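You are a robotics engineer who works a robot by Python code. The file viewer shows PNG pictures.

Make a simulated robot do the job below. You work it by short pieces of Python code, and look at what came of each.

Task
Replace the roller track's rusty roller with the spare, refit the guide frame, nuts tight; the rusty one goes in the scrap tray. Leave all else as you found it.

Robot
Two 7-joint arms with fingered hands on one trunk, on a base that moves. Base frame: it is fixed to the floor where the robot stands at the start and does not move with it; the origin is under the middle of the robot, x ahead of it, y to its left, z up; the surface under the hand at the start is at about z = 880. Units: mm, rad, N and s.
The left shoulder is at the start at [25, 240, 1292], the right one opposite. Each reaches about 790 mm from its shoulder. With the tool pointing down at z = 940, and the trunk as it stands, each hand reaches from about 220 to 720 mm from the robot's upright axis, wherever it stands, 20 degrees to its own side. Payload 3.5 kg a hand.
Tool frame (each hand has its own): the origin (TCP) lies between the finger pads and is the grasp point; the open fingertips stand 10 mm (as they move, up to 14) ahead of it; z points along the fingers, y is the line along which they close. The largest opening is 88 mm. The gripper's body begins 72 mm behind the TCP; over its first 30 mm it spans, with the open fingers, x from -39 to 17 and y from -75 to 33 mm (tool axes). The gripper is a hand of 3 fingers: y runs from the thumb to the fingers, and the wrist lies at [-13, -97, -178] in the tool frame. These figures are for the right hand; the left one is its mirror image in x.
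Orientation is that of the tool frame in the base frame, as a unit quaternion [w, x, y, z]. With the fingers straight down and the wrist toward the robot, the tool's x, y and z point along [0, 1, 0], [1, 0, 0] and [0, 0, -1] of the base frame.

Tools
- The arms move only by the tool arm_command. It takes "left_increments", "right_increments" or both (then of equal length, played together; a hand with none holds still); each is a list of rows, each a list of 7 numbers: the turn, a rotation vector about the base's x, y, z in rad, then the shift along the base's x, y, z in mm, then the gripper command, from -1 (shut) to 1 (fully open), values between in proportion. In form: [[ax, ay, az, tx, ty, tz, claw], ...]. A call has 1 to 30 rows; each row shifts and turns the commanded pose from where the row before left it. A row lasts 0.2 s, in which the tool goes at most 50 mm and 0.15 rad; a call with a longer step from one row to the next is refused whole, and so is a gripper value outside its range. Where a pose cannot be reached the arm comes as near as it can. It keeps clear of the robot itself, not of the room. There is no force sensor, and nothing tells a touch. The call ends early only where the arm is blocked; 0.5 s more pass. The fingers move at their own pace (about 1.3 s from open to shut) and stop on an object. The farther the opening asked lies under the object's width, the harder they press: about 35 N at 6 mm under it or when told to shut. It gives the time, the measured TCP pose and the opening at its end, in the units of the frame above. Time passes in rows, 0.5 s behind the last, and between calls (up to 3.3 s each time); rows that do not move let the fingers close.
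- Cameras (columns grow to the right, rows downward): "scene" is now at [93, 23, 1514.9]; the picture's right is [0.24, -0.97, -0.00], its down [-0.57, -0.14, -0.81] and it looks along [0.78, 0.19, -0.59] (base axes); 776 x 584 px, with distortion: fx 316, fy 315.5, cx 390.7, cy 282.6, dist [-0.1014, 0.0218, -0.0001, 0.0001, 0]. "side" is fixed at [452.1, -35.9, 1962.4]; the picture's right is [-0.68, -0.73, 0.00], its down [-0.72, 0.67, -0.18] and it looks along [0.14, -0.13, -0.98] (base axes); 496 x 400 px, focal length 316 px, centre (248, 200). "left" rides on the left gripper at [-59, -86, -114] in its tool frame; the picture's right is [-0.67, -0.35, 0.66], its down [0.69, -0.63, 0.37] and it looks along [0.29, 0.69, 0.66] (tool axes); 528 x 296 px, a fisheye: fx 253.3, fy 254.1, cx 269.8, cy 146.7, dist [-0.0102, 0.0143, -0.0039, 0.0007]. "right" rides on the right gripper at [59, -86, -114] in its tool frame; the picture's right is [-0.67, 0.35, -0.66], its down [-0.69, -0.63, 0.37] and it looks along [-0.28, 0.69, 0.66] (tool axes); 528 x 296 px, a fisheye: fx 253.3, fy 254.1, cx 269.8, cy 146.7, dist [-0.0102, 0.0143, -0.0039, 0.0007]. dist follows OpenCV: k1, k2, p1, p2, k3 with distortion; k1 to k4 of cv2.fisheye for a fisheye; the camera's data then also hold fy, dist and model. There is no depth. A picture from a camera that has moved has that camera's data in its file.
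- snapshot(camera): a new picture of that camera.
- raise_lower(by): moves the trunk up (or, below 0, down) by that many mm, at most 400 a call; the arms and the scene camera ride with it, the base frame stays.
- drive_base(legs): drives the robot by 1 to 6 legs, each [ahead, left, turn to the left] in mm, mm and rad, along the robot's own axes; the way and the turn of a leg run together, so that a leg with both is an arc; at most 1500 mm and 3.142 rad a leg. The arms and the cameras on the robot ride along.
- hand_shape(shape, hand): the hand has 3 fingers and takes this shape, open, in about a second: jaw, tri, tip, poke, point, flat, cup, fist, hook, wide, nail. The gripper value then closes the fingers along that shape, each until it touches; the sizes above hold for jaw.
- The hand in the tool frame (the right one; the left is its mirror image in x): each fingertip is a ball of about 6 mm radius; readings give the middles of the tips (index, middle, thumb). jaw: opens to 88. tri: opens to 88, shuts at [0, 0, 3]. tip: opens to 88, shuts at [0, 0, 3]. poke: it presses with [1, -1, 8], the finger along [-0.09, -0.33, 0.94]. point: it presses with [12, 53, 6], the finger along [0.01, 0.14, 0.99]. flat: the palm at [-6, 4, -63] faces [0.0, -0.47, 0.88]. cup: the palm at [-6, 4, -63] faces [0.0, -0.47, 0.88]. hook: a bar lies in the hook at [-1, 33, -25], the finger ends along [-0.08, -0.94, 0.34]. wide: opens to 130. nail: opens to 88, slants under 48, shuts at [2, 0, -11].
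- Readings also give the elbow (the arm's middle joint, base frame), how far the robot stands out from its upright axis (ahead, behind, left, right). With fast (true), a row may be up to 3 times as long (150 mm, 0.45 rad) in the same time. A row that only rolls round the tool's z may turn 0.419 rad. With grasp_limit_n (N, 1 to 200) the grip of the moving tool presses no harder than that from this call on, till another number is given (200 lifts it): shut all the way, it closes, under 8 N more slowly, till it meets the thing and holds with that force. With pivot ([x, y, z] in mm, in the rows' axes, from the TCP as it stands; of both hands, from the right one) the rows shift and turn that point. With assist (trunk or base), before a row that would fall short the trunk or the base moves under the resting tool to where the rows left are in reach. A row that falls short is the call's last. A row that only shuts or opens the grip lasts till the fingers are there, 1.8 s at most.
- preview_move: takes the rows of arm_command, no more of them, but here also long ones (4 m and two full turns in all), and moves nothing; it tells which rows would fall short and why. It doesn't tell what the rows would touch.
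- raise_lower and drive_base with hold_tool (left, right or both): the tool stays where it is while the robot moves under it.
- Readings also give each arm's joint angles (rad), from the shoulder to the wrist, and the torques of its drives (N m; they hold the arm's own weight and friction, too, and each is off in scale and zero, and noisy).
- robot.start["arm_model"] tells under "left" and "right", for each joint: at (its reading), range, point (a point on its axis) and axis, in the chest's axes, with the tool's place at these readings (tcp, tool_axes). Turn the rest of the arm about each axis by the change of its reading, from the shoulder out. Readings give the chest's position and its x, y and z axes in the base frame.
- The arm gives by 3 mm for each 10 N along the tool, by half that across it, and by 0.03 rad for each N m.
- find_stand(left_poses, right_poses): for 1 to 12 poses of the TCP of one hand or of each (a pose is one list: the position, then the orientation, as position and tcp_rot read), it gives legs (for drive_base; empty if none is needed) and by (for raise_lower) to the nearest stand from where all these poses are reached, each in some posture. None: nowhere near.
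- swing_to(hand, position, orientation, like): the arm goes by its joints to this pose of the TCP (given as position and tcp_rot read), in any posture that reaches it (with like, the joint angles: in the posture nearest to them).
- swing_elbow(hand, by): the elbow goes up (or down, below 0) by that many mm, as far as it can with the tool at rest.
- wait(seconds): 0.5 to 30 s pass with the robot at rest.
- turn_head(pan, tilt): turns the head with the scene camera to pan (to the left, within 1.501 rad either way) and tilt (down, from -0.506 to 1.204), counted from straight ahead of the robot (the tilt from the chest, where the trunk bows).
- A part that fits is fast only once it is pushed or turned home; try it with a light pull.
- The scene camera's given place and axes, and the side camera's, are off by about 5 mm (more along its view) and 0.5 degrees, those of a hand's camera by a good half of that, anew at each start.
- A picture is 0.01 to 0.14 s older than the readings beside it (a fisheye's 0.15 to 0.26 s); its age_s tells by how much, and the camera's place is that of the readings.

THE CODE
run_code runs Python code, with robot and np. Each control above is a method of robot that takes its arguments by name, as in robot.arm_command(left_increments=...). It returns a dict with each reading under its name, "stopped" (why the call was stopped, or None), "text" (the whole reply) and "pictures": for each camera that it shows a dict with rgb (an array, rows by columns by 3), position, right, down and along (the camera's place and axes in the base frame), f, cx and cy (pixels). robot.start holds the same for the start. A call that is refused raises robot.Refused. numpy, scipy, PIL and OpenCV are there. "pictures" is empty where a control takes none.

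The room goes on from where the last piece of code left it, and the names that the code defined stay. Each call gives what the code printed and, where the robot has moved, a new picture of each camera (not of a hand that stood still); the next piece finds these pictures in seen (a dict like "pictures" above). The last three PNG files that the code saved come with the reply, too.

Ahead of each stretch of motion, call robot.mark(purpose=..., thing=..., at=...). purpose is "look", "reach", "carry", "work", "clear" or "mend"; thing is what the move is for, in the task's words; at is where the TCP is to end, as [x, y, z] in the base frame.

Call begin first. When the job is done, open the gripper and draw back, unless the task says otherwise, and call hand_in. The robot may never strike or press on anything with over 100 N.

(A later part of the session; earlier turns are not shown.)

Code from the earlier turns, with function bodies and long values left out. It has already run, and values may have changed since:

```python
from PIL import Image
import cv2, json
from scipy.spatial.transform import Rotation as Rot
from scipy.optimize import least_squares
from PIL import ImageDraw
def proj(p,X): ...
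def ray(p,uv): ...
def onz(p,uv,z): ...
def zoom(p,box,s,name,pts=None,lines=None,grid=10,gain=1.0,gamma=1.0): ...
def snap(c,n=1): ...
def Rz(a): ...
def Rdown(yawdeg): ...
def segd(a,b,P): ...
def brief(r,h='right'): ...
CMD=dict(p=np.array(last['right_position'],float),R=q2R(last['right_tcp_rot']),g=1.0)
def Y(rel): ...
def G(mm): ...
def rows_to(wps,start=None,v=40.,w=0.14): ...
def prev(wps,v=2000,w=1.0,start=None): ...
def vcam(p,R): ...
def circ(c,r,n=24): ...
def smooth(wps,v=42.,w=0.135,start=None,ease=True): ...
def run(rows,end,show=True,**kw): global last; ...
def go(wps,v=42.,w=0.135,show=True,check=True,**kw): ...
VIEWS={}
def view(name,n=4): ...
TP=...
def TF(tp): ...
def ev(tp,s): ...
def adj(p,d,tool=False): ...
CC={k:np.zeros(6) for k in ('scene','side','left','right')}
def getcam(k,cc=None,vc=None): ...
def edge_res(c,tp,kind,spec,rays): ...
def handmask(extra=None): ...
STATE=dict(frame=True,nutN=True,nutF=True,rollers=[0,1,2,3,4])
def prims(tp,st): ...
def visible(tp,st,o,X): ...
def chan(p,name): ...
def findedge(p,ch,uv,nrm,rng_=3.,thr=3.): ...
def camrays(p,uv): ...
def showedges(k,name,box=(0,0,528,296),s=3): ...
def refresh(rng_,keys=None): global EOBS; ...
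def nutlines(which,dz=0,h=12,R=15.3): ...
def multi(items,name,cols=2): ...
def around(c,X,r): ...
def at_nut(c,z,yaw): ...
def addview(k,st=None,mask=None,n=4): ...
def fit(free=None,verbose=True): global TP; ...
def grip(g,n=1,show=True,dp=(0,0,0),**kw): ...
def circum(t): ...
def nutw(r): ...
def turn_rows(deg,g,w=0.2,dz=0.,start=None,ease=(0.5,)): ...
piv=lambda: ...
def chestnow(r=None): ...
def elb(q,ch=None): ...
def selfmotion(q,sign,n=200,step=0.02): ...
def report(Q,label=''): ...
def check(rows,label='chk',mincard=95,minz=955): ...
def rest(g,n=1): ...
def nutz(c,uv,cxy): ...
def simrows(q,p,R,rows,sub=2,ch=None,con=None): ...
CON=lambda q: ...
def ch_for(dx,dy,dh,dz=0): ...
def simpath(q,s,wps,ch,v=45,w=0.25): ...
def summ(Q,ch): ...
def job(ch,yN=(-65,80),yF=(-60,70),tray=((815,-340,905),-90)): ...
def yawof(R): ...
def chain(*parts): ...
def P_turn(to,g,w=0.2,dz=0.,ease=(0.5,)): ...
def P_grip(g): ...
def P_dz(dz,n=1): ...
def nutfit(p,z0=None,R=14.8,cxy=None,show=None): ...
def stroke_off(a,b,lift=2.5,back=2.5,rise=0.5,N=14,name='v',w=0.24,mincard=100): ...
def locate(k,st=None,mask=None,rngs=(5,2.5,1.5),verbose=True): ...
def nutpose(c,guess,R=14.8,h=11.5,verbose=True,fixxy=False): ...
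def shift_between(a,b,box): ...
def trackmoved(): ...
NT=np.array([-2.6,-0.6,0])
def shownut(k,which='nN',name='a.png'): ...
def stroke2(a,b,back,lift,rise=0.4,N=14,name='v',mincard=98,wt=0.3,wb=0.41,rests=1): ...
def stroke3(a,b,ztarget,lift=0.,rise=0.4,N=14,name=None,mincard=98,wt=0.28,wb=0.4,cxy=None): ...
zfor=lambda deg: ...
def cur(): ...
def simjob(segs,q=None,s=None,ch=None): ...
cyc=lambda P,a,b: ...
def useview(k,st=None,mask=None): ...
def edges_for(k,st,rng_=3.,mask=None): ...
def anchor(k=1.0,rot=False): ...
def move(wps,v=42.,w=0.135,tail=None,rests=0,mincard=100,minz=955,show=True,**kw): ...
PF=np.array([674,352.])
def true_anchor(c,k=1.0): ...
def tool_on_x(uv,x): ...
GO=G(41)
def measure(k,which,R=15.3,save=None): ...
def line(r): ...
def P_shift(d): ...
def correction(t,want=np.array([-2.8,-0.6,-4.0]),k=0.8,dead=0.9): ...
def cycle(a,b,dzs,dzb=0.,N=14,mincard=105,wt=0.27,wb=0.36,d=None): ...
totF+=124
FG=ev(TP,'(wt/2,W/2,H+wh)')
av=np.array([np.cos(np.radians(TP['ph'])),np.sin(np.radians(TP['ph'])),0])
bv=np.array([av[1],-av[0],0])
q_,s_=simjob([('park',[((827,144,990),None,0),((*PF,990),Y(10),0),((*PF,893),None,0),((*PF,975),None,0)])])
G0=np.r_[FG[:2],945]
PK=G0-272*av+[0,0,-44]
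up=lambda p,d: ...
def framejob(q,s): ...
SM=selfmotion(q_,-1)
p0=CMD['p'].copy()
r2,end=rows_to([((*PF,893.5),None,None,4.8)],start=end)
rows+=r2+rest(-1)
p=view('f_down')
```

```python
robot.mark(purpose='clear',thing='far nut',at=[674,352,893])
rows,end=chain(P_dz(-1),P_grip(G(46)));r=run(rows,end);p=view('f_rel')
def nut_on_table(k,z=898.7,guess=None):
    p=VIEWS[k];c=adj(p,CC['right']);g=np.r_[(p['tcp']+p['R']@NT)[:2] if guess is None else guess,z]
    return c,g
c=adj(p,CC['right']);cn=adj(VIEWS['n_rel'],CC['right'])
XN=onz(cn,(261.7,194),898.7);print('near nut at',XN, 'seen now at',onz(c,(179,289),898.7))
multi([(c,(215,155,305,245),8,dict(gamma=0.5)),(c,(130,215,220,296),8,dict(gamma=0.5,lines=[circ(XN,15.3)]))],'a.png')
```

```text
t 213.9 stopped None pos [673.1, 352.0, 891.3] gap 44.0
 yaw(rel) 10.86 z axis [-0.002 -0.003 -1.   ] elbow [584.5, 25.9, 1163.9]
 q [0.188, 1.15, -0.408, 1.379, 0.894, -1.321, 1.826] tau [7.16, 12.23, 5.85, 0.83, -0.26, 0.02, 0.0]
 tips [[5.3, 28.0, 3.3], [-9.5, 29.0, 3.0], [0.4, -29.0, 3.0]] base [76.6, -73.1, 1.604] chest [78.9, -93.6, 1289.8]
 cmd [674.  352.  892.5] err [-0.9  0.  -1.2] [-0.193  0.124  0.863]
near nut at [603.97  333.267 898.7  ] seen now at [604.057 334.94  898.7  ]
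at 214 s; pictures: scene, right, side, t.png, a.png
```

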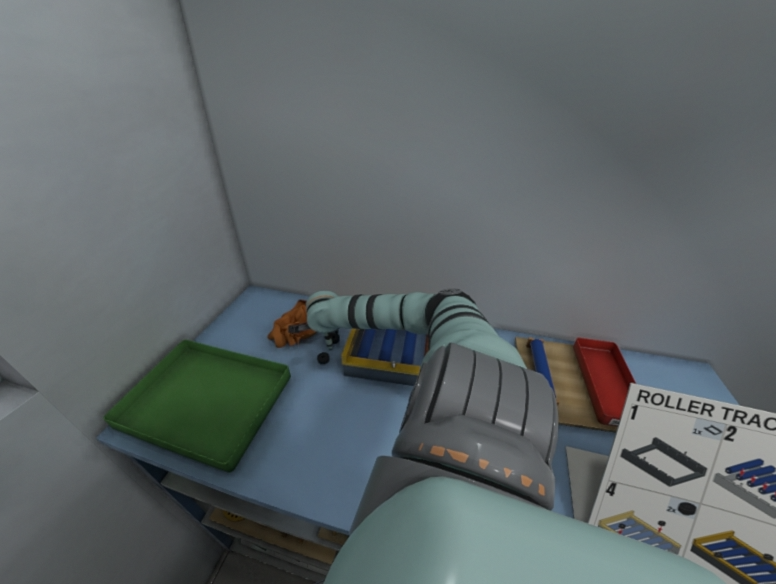

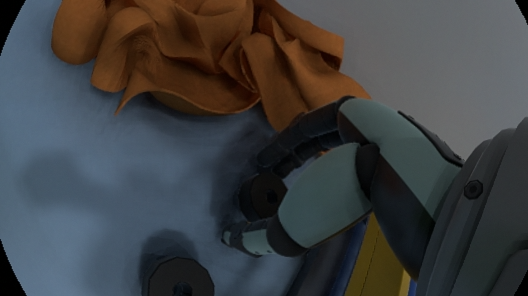

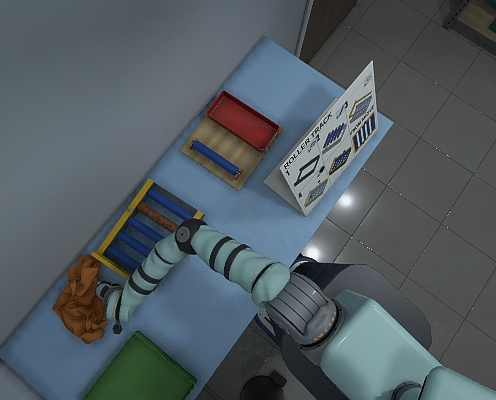

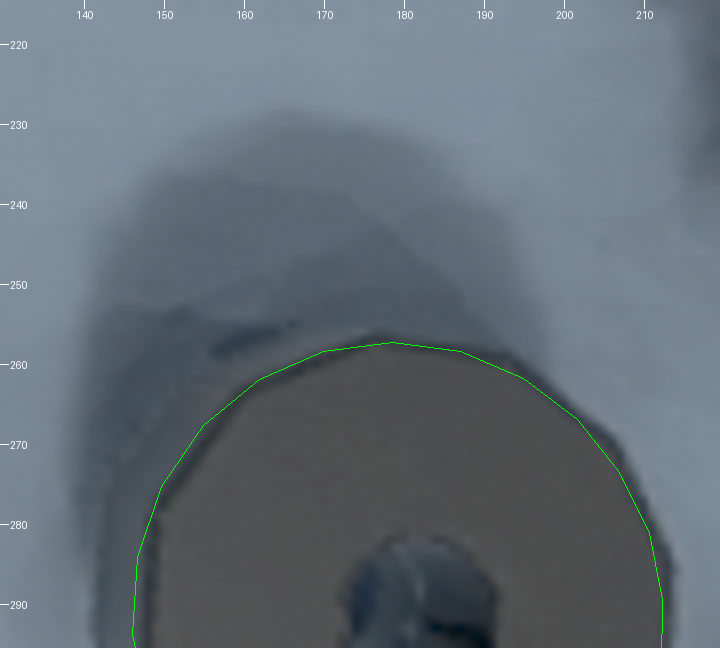

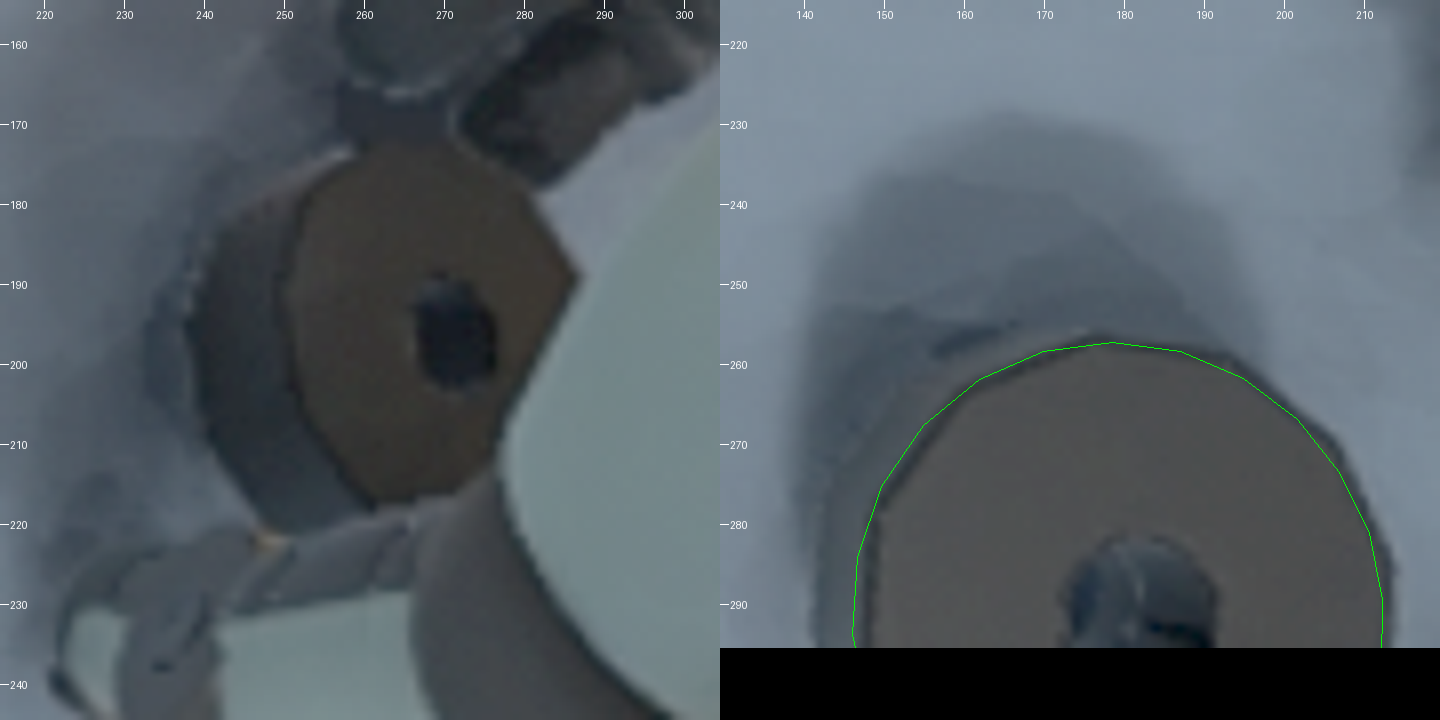

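```python
XF=onz(c,(271.3,196.3),898.7);XN=np.array([604.1,333.6,898.7]);print(XF)
Rx=lambda d:Rot.from_rotvec([np.radians(d),0,0]).as_matrix()
PHT=TP['ph'];YT=lambda rel:Rdown(PHT+rel)
PIN=np.array([-1,0,2.7])
def frame_tcp(w,tilt): 
    R=YT(90)@Rx(tilt);return np.array(w)-R@PIN,R
W0=np.r_[FG[:2],942.]
def framepts(w):
    w=np.array(w);return np.array([w+bv*u+av*v+[0,0,-8] for u in np.linspace(0,294,16) for v in(-100,100)])
def evalframe(q,s,PKw,tilt=22):
    ch=chestnow();out=[]
    W=[up(W0,32)]+[up(W0,32)+(np.r_[PKw[:2]-W0[:2],0])*t for t in np.linspace(.1,1,10)]+[PKw+[0,0,30],PKw]
    mf=1e9;Qs=[]
    for w in W:
        Q,s=simpath(q,s,[(*frame_tcp(w,tilt),0)],ch,w=0.15);q=Q[-1];Qs.append(Q);P=elb(q);fp=framepts(w);mf=min(mf,segd(P[1],P[3],fp),segd(P[3],P[5],fp))
    print('    carry',summ(np.vstack(Qs),ch),'frame',int(mf),'end elbow',elb(q)[3].round(),q.round(2));return q,s
PKw=W0-272*av-55*bv+[0,0,-44.5];print(PKw)
q1,s1=simjob([('toframe',[((673,352,975),None,0),(*frame_tcp(up(W0,45),15),0)])])
SM=selfmotion(q1,-1)
for i in range(0,min(len(SM),141),20):
    print(i,elb(SM[i])[3].round());evalframe(SM[i],s1,PKw)
```

```text
[677.303 346.059 898.7  ]
[414.932 271.488 897.5  ]
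   toframe card 265 z 1185 j5 0.81 end elbow [ 618.  -23. 1250.] [-0.08  1.46 -0.09  1.3   2.05 -1.21 -0.24]
0 [ 618.  -23. 1250.]
    carry card 277 z 1173 j4 0.38 frame 229 end elbow [ 590.   22. 1174.] [ 0.19  1.21 -0.58  1.99  1.32 -1.34  0.87]
20 [ 609.  -26. 1206.]
    carry card 253 z 1141 j4 0.39 frame 221 end elbow [ 577.    6. 1141.] [ 0.1   1.09 -0.42  1.99  1.32 -1.48  0.82]
40 [ 592.  -18. 1162.]
    carry card 239 z 1095 j4 0.39 frame 174 end elbow [ 549.  -12. 1096.] [ 0.02  0.89 -0.22  1.98  1.31 -1.68  0.76]
60 [ 567.    3. 1123.]
    carry card 249 z 1046 j4 0.39 frame 127 end elbow [ 497.  -23. 1046.] [-0.01  0.64 -0.03  1.98  1.28 -1.93  0.68]
80 [ 536.   35. 1095.]
    carry card 265 z 1006 j4 0.39 frame 82 end elbow [ 423.  -20. 1007.] [ 0.01  0.34  0.19  1.98  1.19 -2.18  0.54]
100 [ 504.   77. 1082.]
    carry card 297 z 992 j6 0.02 frame 44 end elbow [359.  -4. 993.] [ 0.07  0.11  0.36  1.98  1.08 -2.31  0.39]
120 [ 475.  119. 1087.]
    carry card 307 z 991 j6 0.01 frame 87 end elbow [344.   1. 992.] [ 0.09  0.05  0.41  1.99  1.04 -2.34  0.34]
140 [ 455.  154. 1102.]
    carry card 307 z 991 j6 0.01 frame 87 end elbow [344.   1. 992.] [ 0.09  0.05  0.41  1.99  1.04 -2.34  0.34]
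at 214 s; pictures: none, as the robot has not moved
```

```python
anchor(0.7)
CMD['R']=Rz(np.radians(0.6))@CMD['R']
robot.mark(purpose='reach',thing='guide frame',at=[float(x) for x in frame_tcp(W0,15)[0]])
pa,Ra=frame_tcp(up(W0,26),15)
r=move([((673,352,925),None,None),((678,335,978),Y(25),G(40)),(pa+[0,6,12],Ra,G(40))],tail=[(pa,Ra,None,7)],rests=1)
STATE['nutF']=False
p=view('g0');c=locate('g0',mask=handmask());print(c['tcp_t']-CMD['p'])
def framelines(tp=None):
    tp=tp or TP;F=TF(tp);g=lambda s:eval(s,{},tp);Ls=[]
    for u0,u1,v0,v1,w0,w1 in (g('(0,L,0,rw,H,H+rt)'),g('(0,L,W-rw,W,H,H+rt)'),g('(0,wt,0,W,H,H+wh)')):
        cs=[(u0,v0),(u1,v0),(u1,v1),(u0,v1)]
        for i in range(4):
            Ls.append([F(*cs[i],w1),F(*cs[(i+1)%4],w1)])
    return Ls
zoom(c,(0,0,528,296),3,'a.png',gamma=0.6,lines=framelines(),grid=20)
```

```text
chk card 266 elbow zmin 1174 elbow0 [ 591.   22. 1175.] elbow1 [ 617.  -18. 1246.] limit margin j5 0.77
t 217.4 stopped None pos [692.1, 286.3, 970.1] gap 39.7
 yaw(rel) 89.85 z axis [ 0.061 -0.252 -0.966] elbow [614.3, -17.4, 1244.4]
 q [-0.042, 1.443, -0.173, 1.272, 2.054, -1.152, -0.291] tau [4.2, 14.04, 6.36, -0.37, 0.16, 0.24, 0.03]
 tips [[5.2, 26.8, 2.7], [-9.7, 25.9, 2.8], [-0.6, -26.1, 1.7]] base [76.6, -73.1, 1.604] chest [81.3, -93.2, 1289.6]
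 cmd [691.001 284.752 970.608] err [ 1.099  1.548 -0.508] [-0.066  0.113  0.038]
g0 edges 12 cost 66.0 tcp by track minus reading [-0.811  2.747  5.956] rot [-0.797  0.361 -0.403]
[0.288 4.295 5.448]
at 217 s; pictures: scene, right, side, a.png
```

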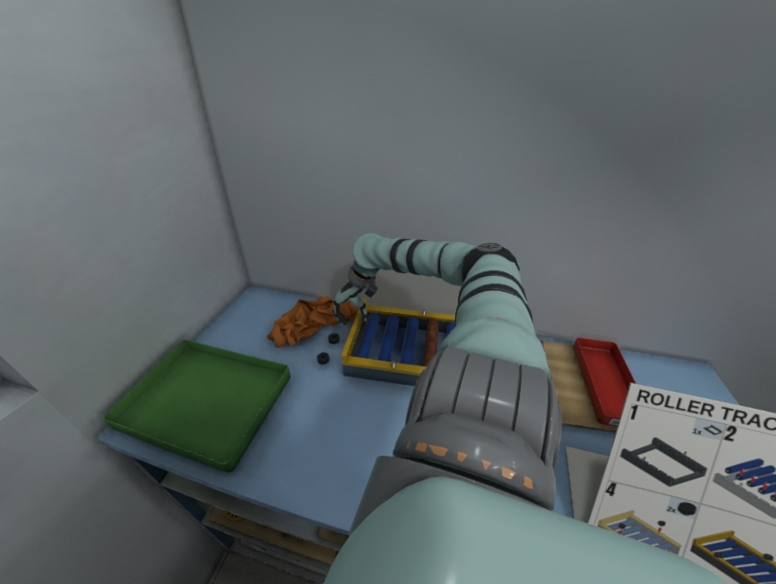

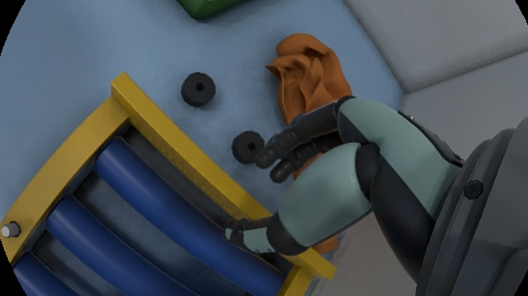

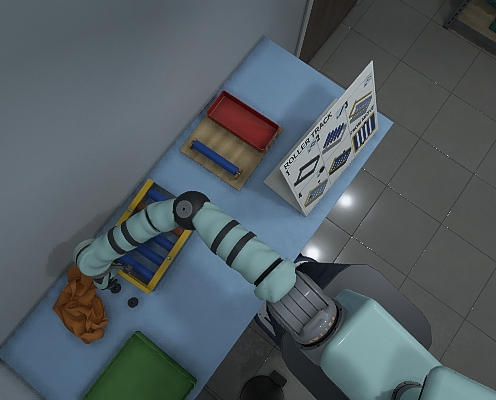

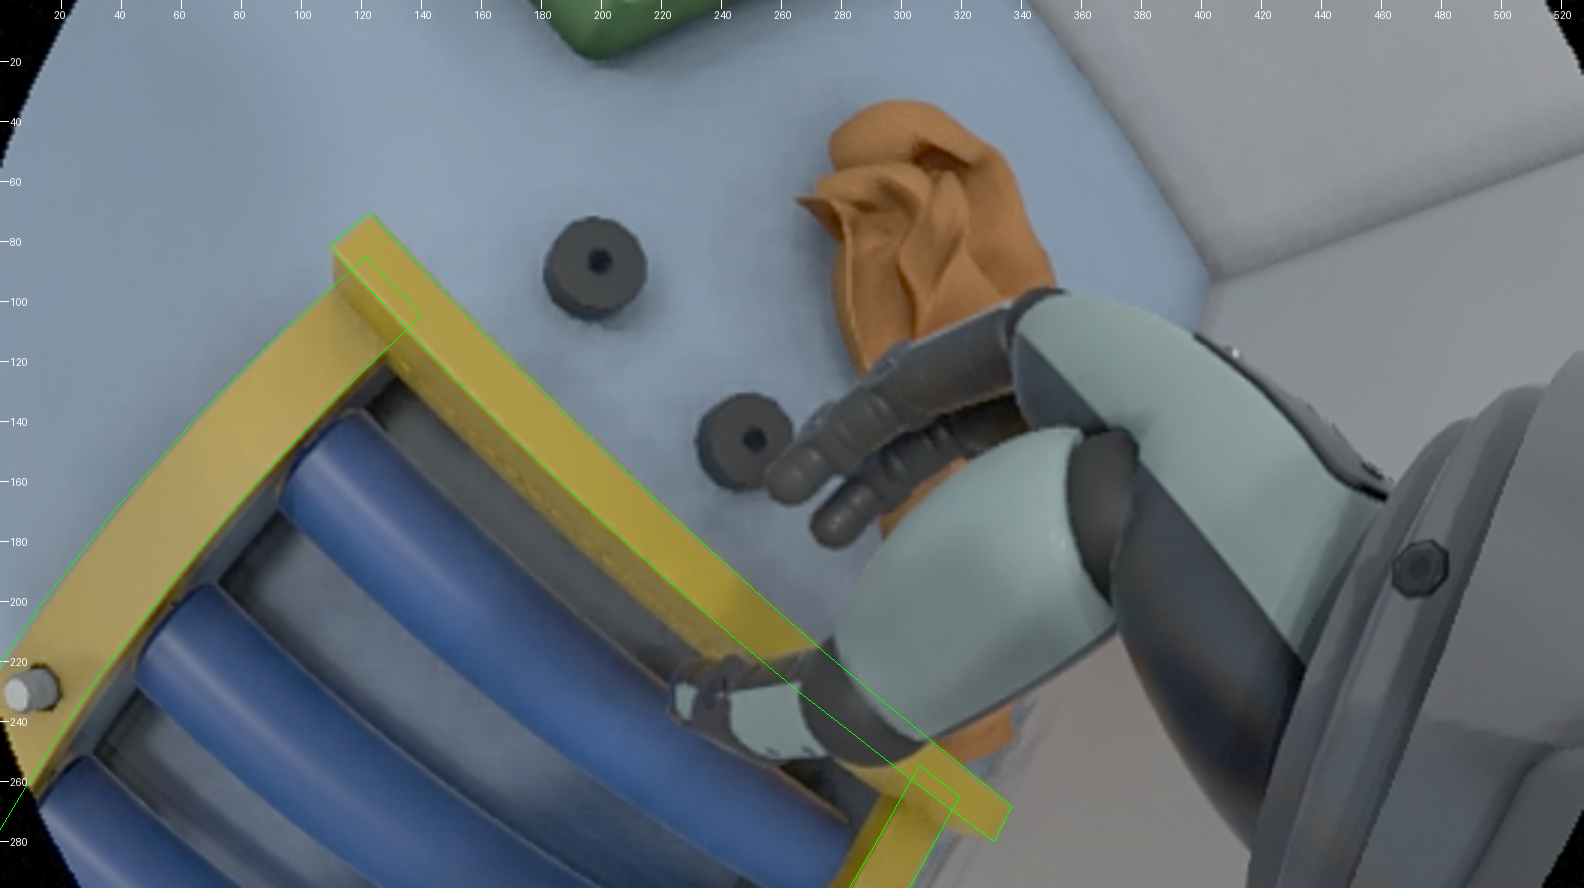

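```python
last=robot.wait(seconds=0.5);brief(last)
old=VIEWS['g0'];p=view('g1');print(np.abs(old['rgb'].astype(int)-p['rgb']).mean())
c=locate('g1',mask=handmask());print(c['tcp_t']-CMD['p'])
for _,kind,spec,uv,rays in c['E']: print(kind,spec,len(uv),edge_res(c,TP,kind,spec,rays).mean().round(2),edge_res(adj(p,CC['right']),TP,kind,spec,rays).mean().round(2))
zoom(adj(p,CC['right']),(0,0,528,296),3,'a.png',gamma=0.6,lines=framelines()+[circ(XN,15.3),circ(XF,15.3)],grid=20)
```

```text
t 217.9 stopped None pos [690.4, 284.0, 969.2] gap 39.7
 yaw(rel) 89.85 z axis [ 0.061 -0.252 -0.966] elbow [613.4, -17.0, 1243.6]
 q [-0.047, 1.443, -0.171, 1.276, 2.054, -1.148, -0.291] tau [4.81, 14.33, 6.16, -0.5, 0.19, 0.18, 0.02]
 tips [[5.2, 26.8, 2.7], [-9.7, 25.9, 2.8], [-0.6, -26.1, 1.7]] base [76.6, -73.0, 1.604] chest [81.0, -93.1, 1289.6]
5.835577054327055
g1 edges 12 cost 67.3 tcp by track minus reading [-0.145  1.285  2.064] rot [-0.941  0.177 -0.449]
[-0.746  0.534  0.656]
line ('(0+14,0,H+rt)', '(L-2,0,H+rt)') 13 -0.63 -2.27
line ('(0+14,rw,H)', '(L-2,rw,H)') 9 0.92 0.02
line ('(0+14,W-rw,H)', '(L-2,W-rw,H)') 3 0.02 0.04
line ('(0+14,W-rw,H+rt)', '(L-2,W-rw,H+rt)') 4 -0.29 -0.15
line ('(0+14,W,H+rt)', '(L-2,W,H+rt)') 3 0.07 0.05
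line ('(0,rw+5,H+wh)', '(0,W-rw-5,H+wh)') 26 -0.09 3.34
line ('(2,W,H+wh)', '(wt-2,W,H+wh)') 3 0.06 0.42
cyl ('(r0+0*rp,rw+12,rz)', '(r0+0*rp,W-rw-12,rz)', 'rr') 24 -0.62 -3.52
cyl ('(r0+0*rp,rw+12,rz)', '(r0+0*rp,W-rw-12,rz)', 'rr') 38 -0.28 2.19
cyl ('(r0+1*rp,rw+12,rz)', '(r0+1*rp,W-rw-12,rz)', 'rr') 27 0.39 -1.78
cyl ('(r0+1*rp,rw+12,rz)', '(r0+1*rp,W-rw-12,rz)', 'rr') 16 0.29 1.92
cyl ('(r0+2*rp,rw+12,rz)', '(r0+2*rp,W-rw-12,rz)', 'rr') 8 -0.02 -1.36
at 218 s; pictures: scene, side, a.png
```

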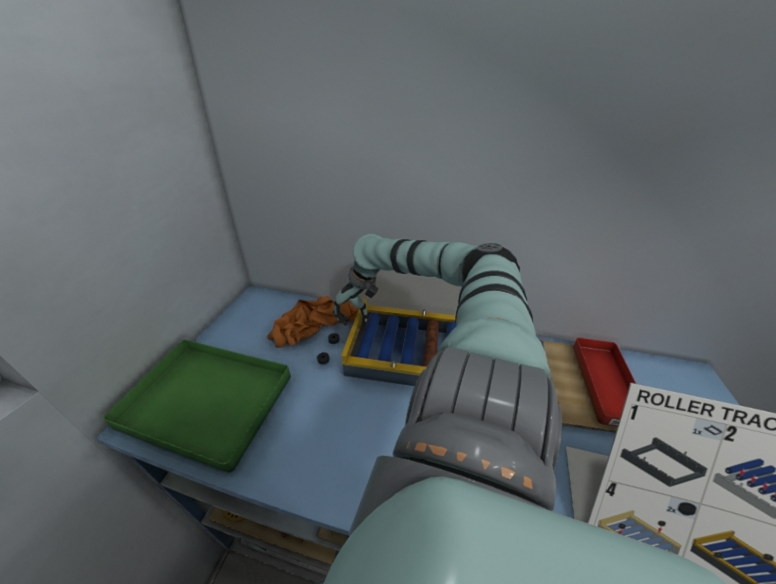

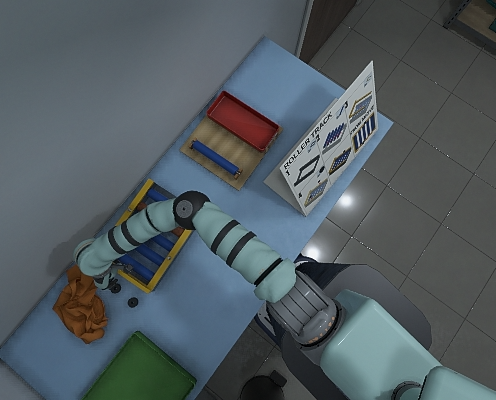

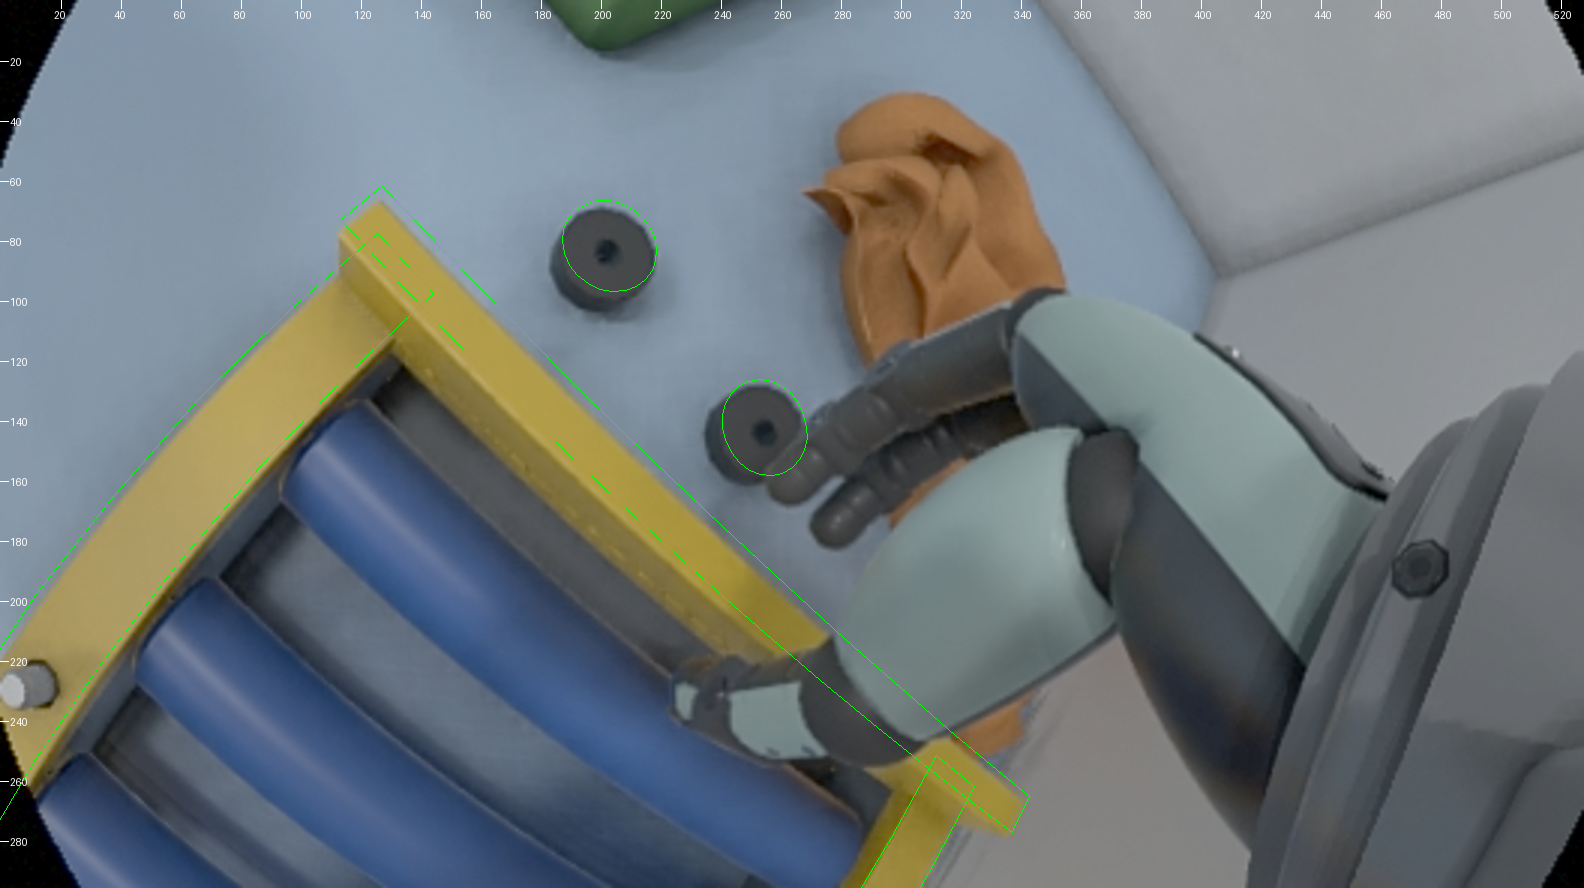

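```python
pg,Rg=frame_tcp(W0,15)
rows,end=rows_to([(pg+[0.3,-0.3,4],None,None,11),(pg+[0.3,-0.3,-0.5],None,None,5)]);rows+=rest(-1,2);end['g']=-1
r=run(rows,end,grasp_limit_n=35)
last=robot.wait(seconds=0.5);brief(last)
p=view('g2');c=locate('g2',mask=handmask([(215,160),(290,160),(290,245),(215,245)]));print(c['tcp_t']-CMD['p'])
G2=dict(cmd=dict(CMD),r=last,c=c);sc_ref=snap('scene',4);sd_ref=snap('side',4)
zoom(c,(0,0,528,296),3,'a.png',gamma=0.6,lines=framelines(),grid=20,pts=c['tcp_t']+p['tips']@p['R'].T)
```

```text
t 221.1 stopped None pos [691.3, 285.8, 943.7] gap 6.4
 yaw(rel) 89.86 z axis [ 0.059 -0.247 -0.967] elbow [611.9, -14.3, 1224.0]
 q [-0.014, 1.377, -0.201, 1.229, 2.007, -1.127, -0.328] tau [4.36, 13.97, 6.23, -0.33, 0.18, 0.18, 0.0]
 tips [[4.7, 8.8, 2.7], [-11.4, 9.4, 2.1], [0.2, -10.9, 2.0]] base [76.6, -73.0, 1.604] chest [81.3, -93.0, 1289.6]
 cmd [691.301 284.452 944.108] err [-0.001  1.348 -0.408] [0.258 0.268 0.028]
t 221.6 stopped None pos [691.2, 285.8, 943.8] gap 5.6
 yaw(rel) 90.08 z axis [ 0.061 -0.246 -0.967] elbow [612.0, -14.9, 1225.3]
 q [-0.014, 1.377, -0.199, 1.229, 2.009, -1.126, -0.332] tau [4.76, 13.9, 6.14, -0.6, 0.07, 0.15, 0.04]
 tips [[3.9, 8.1, 3.0], [-11.4, 9.4, 2.1], [0.2, -10.9, 2.0]] base [76.6, -73.1, 1.604] chest [81.1, -93.1, 1289.6]
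g2 edges 10 cost 29.7 tcp by track minus reading [-1.862  0.834  0.553] rot [0.113 0.084 0.2  ]
[-1.963  2.182  0.245]
at 222 s; pictures: scene, right, side, a.png
```

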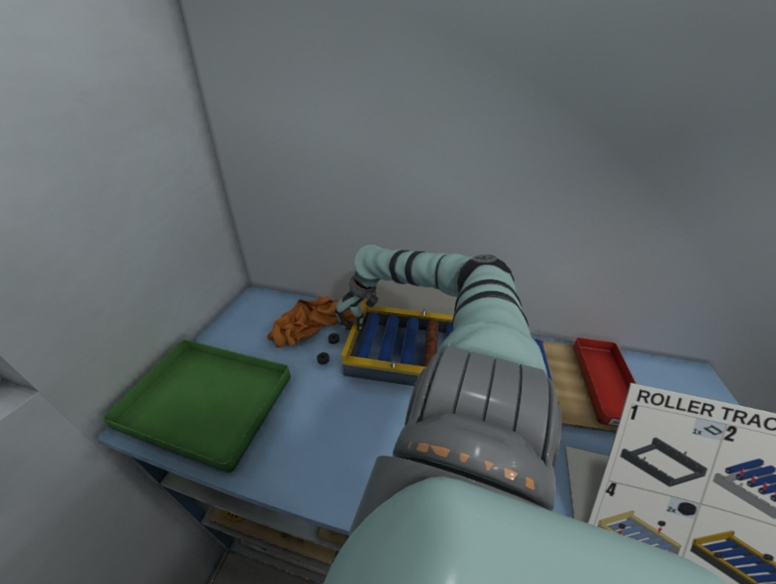

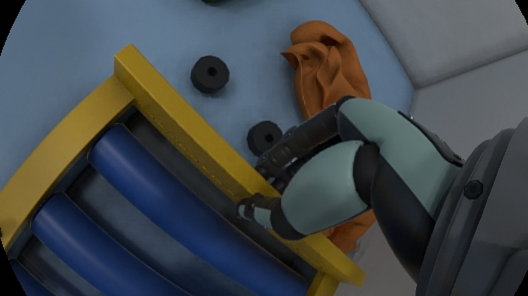

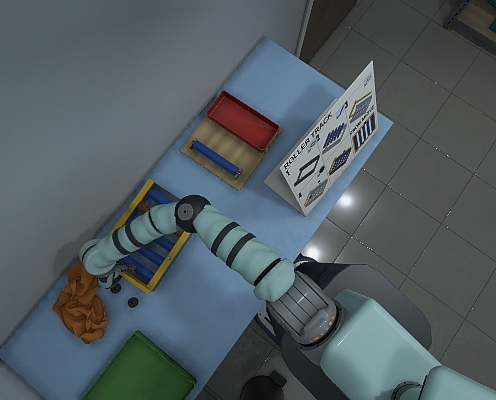

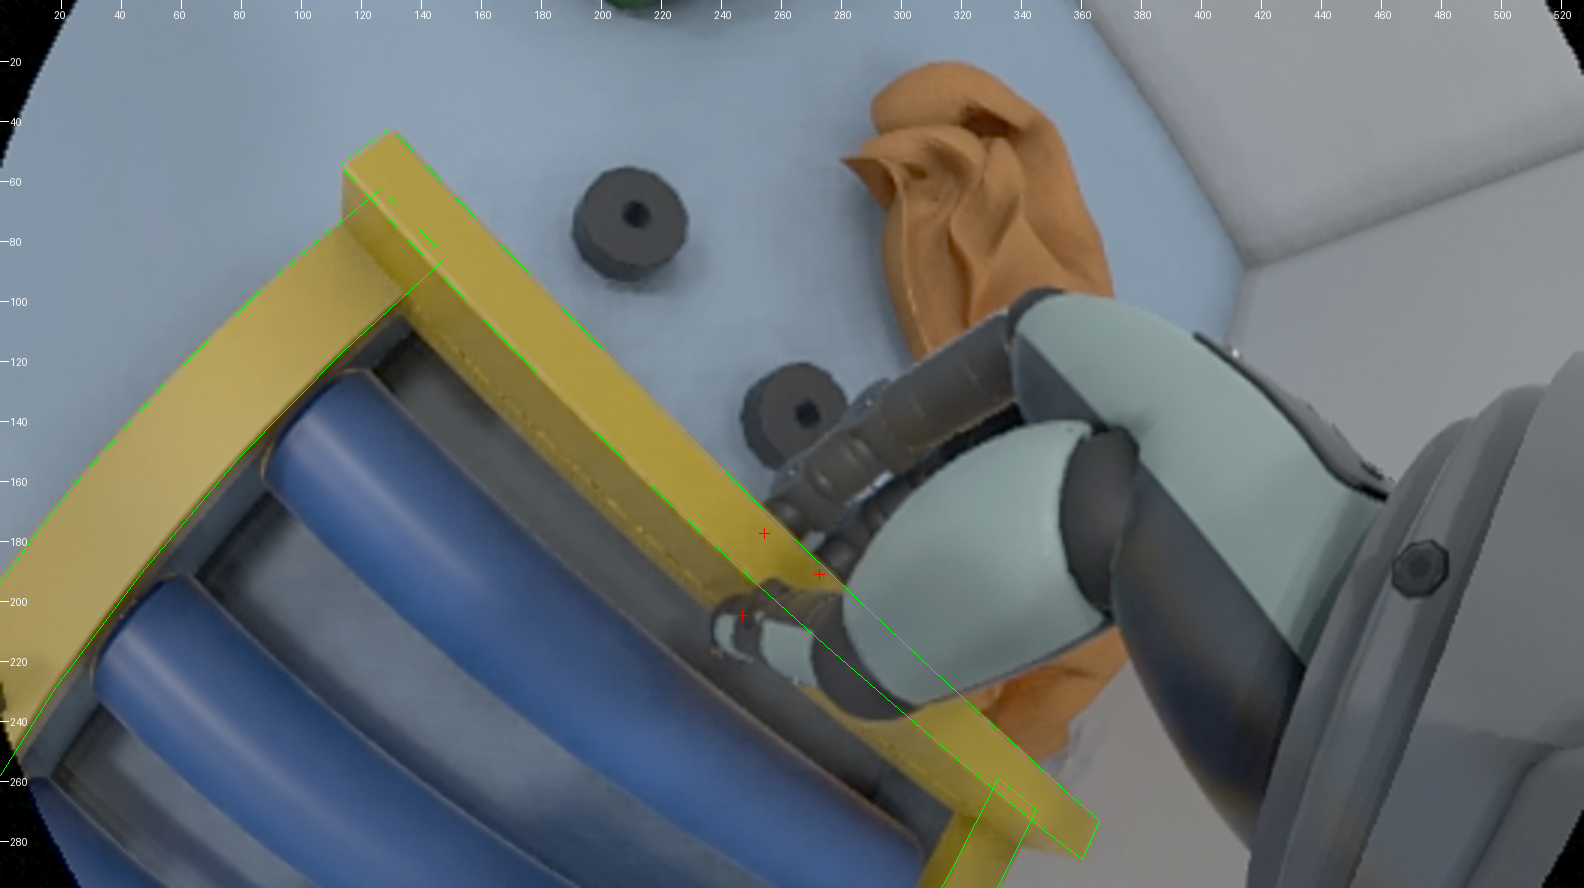

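```python
# frame model in its own coordinates (u,v,w), w=0 at the rails' underside
FD=dict(L=300.,W=220.,rw=20.,rt=TP['rt'],wt=11.6,wh=TP['wh'])
FR0=np.array([bv,av,[0,0,1.]]).T; FO0=ev(TP,'(0,0,H)')   # seated pose
FPIV=np.array([6,110,16.5])
def fpose(x):
    """x: shift (mm) of the pinch point and turn (deg), in the track's axes u,v,w"""
    R=FR0@Rot.from_rotvec(np.radians(x[3:])).as_matrix();return FO0+FR0@(FPIV+x[:3])-R@FPIV,R
def frame_edges(ol,inner=True):
    d=FD;E=[]
    for v0,v1 in ((0,d['rw']),(d['W']-d['rw'],d['W'])):
        for v,sg in ((v0,-1),(v1,1)):
            vis=(ol[1]-v)*sg>0;u0=d['wt']+3
            E.append(((u0,v,0 if vis else d['rt']),(d['L']-2,v,0 if vis else d['rt']),'y'))
        w=0 if ol[0]>d['L'] else d['rt'];E.append(((d['L'],v0+3,w),(d['L'],v1-3,w),'y'))
    for u,sg in ((0,-1),(d['wt'],1)):
        w=0 if (ol[0]-u)*sg>0 else d['wh']
        m=4 if w else d['rw']+6
        E.append(((u,m,w),(u,d['W']-m,w),'y'))
    if ol[0]>40 and inner: E.append(((d['wt'],4,d['wh']),(d['wt'],d['W']-4,d['wh']),'l'))
    for v,sg in ((0,-1),(d['W'],1)):
        if (ol[1]-v)*sg<0:
            E.append(((2,v,d['wh']),(d['wt']-2,v,d['wh']),'y'))
            if ol[0]>d['wt']+20:E.append(((d['wt'],v,d['rt']+4),(d['wt'],v,d['wh']-3),'y'))
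    return E
def selfvis(ol,X):
    d=FD;dd=ol-X;dd/=np.linalg.norm(dd,axis=1)[:,None];Q=X[:,None]+dd[:,None]*np.arange(1.5,80,1.)[None,:,None];hit=np.zeros(len(X),bool)
    for b in ((0,d['L'],0,d['rw'],0,d['rt']),(0,d['L'],d['W']-d['rw'],d['W'],0,d['rt']),(0,d['wt'],0,d['W'],0,d['wh'])):
        hit|=((Q[...,0]>b[0]+.3)&(Q[...,0]<b[1]-.3)&(Q[...,1]>b[2]+.3)&(Q[...,1]<b[3]-.3)&(Q[...,2]>b[4]+.3)&(Q[...,2]<b[5]-.3)).any(1)
    return ~hit
def yellowmask(p):
    a=p['rgb'].astype(float);return ((a[...,0]+a[...,1])/2-a[...,2]>0.35*(a[...,0]+a[...,1])/2)&(a[...,1]>0.68*a[...,0])&(a[...,0]>30)&(a[...,0]>0.95*a[...,1])
def fitframe(cams,x0,rngs=(6,3,1.5),sig=(5,5,5,4,4,4),draw=None):
    """cams: list of (camera, mask, weight)"""
    x=np.array(x0,float);x00=x.copy()
    for rg in rngs:
        O,R=fpose(x);obs=[]
        for ci,(c,mask,wgt) in enumerate(cams):
            ol=R.T@(c['position']-O);ym=cv2.dilate(yellowmask(c).astype(np.uint8),np.ones((5,5),np.uint8));Hh,Ww=ym.shape
            for a,b,ch in frame_edges(ol,inner=c.get('model')=='fisheye'):
                a,b=np.array(a,float),np.array(b,float);N=int(np.clip(np.linalg.norm(b-a)/3,3,70));Xl=np.linspace(a,b,N);X=O+Xl@R.T;ax=R@(b-a)/np.linalg.norm(b-a)
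                uv=proj(c,X);t=proj(c,X+ax*.5)-uv;t/=np.linalg.norm(t,axis=1)[:,None];nr=np.stack([-t[:,1],t[:,0]],1)
                ok=(uv[:,0]>4)&(uv[:,0]<Ww-4)&(uv[:,1]>4)&(uv[:,1]<Hh-4)&selfvis(ol,Xl)
                if c.get('model')=='fisheye': ok&=np.hypot(uv[:,0]-269.8,uv[:,1]-146.7)<274
                ii=(np.clip(uv[:,1].round().astype(int),0,Hh-1),np.clip(uv[:,0].round().astype(int),0,Ww-1))
                if mask is not None: ok&=mask[ii]==0
                if ok.sum()<2:continue
                q,ok2=findedge(c,ch,uv[ok],nr[ok],min(rg,2.5) if c.get('model')!='fisheye' or ch=='l' else rg,thr=2 if ch=='l' else 6)
                ok2&=ym[np.clip(q[:,1].round().astype(int),0,Hh-1),np.clip(q[:,0].round().astype(int),0,Ww-1)]>0
                if ok2.sum()>=2: obs.append((ci,a,b,q[ok2],np.array([ray(c,u) for u in q[ok2]])))
        def res(x,raw=False):
            O,R=fpose(x);r=[]
            for ci,a,b,q,D in obs:
                c,_,wgt=cams[ci];o=c['position'];nn=np.cross(O+R@a-o,O+R@b-o);nn/=np.linalg.norm(nn);e=D@nn*c['f']
                r.append(e if raw else e*wgt/0.3/np.sqrt(max(1,len(q)/6)))
            return r if raw else np.concatenate(r+[(x-x00)/np.array(sig)])
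        s=least_squares(res,x,loss='cauchy',f_scale=1.0);x=s.x
    sd_=np.sqrt(np.diag(np.linalg.inv(s.jac.T@s.jac)))
    if draw:
        ci,box,sc_,name=draw;c=cams[ci][0];zoom(c,box,sc_,name,gamma=0.6,grid=20);im=Image.open(name);d=ImageDraw.Draw(im)
        for (cj,a,b,q,D),e in zip(obs,res(x,True)):
            if cj==ci:
                for (u,v),ee in zip(q,e):
                    X_,Y_=(u+.5-box[0])*sc_,(v+.5-box[1])*sc_;d.ellipse([X_-1.5,Y_-1.5,X_+1.5,Y_+1.5],fill=(0,255,0) if abs(ee)<.6 else (255,0,0))
        im.save(name)
    return x,sd_
HM=handmask([(230,150),(290,150),(300,245),(230,235)])
HM2=np.zeros((296,528),np.uint8);cv2.fillPoly(HM2,[np.array([(232,195),(250,160),(290,120),(335,90),(360,88),(420,108),(470,150),(528,105),(528,296),(410,296),(372,212),(305,243),(280,244),(240,226)],np.int32)],1)
xg,sd_=fitframe([(adj(VIEWS['g2'],CC['right']),HM2,1)],np.zeros(6));print('seated, by hand camera',xg,sd_)
robot.mark(purpose='carry',thing='guide frame',at=[691,285,976])
rows,end=chain(P_dz(8,3));r=run(rows,end,show=False);last=robot.wait(seconds=0.5);brief(last)
p=view('g3');x,sd_=fitframe([(adj(p,CC['right']),HM2,1)],xg+[0,0,8,0,0,0],draw=(0,(0,0,528,296),3,'a.png'));print(x,sd_,'change',x-xg)
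s_=snap('scene',4);multi([(sc_ref,(335,295,475,390),6,dict(gamma=0.6)),(s_,(335,295,475,390),6,dict(gamma=0.6))],'b.png')
```

```text
seated, by hand camera [ 0.577 -0.307 -2.59   1.988 -0.69  -1.11 ] [0.102 0.212 0.208 0.204 0.211 0.074]
t 223.1 stopped None pos [691.7, 285.4, 953.0] gap 5.5
 yaw(rel) 89.98 z axis [ 0.059 -0.248 -0.967] elbow [617.0, -15.8, 1231.8]
 q [-0.028, 1.4, -0.188, 1.248, 2.021, -1.133, -0.316] tau [5.79, 15.44, 6.43, -0.15, 0.15, 0.08, 0.05]
 tips [[3.9, 8.1, 3.0], [-9.7, 9.4, 3.8], [0.2, -9.9, 1.7]] base [76.6, -73.0, 1.604] chest [80.6, -93.0, 1289.6]
[ 0.774 -0.885  6.707  0.395 -0.321 -0.845] [0.1   0.194 0.198 0.191 0.208 0.071] change [ 0.197 -0.577  9.297 -1.592  0.369  0.265]
at 223 s; pictures: scene, right, side, a.png, t.png, b.png
```

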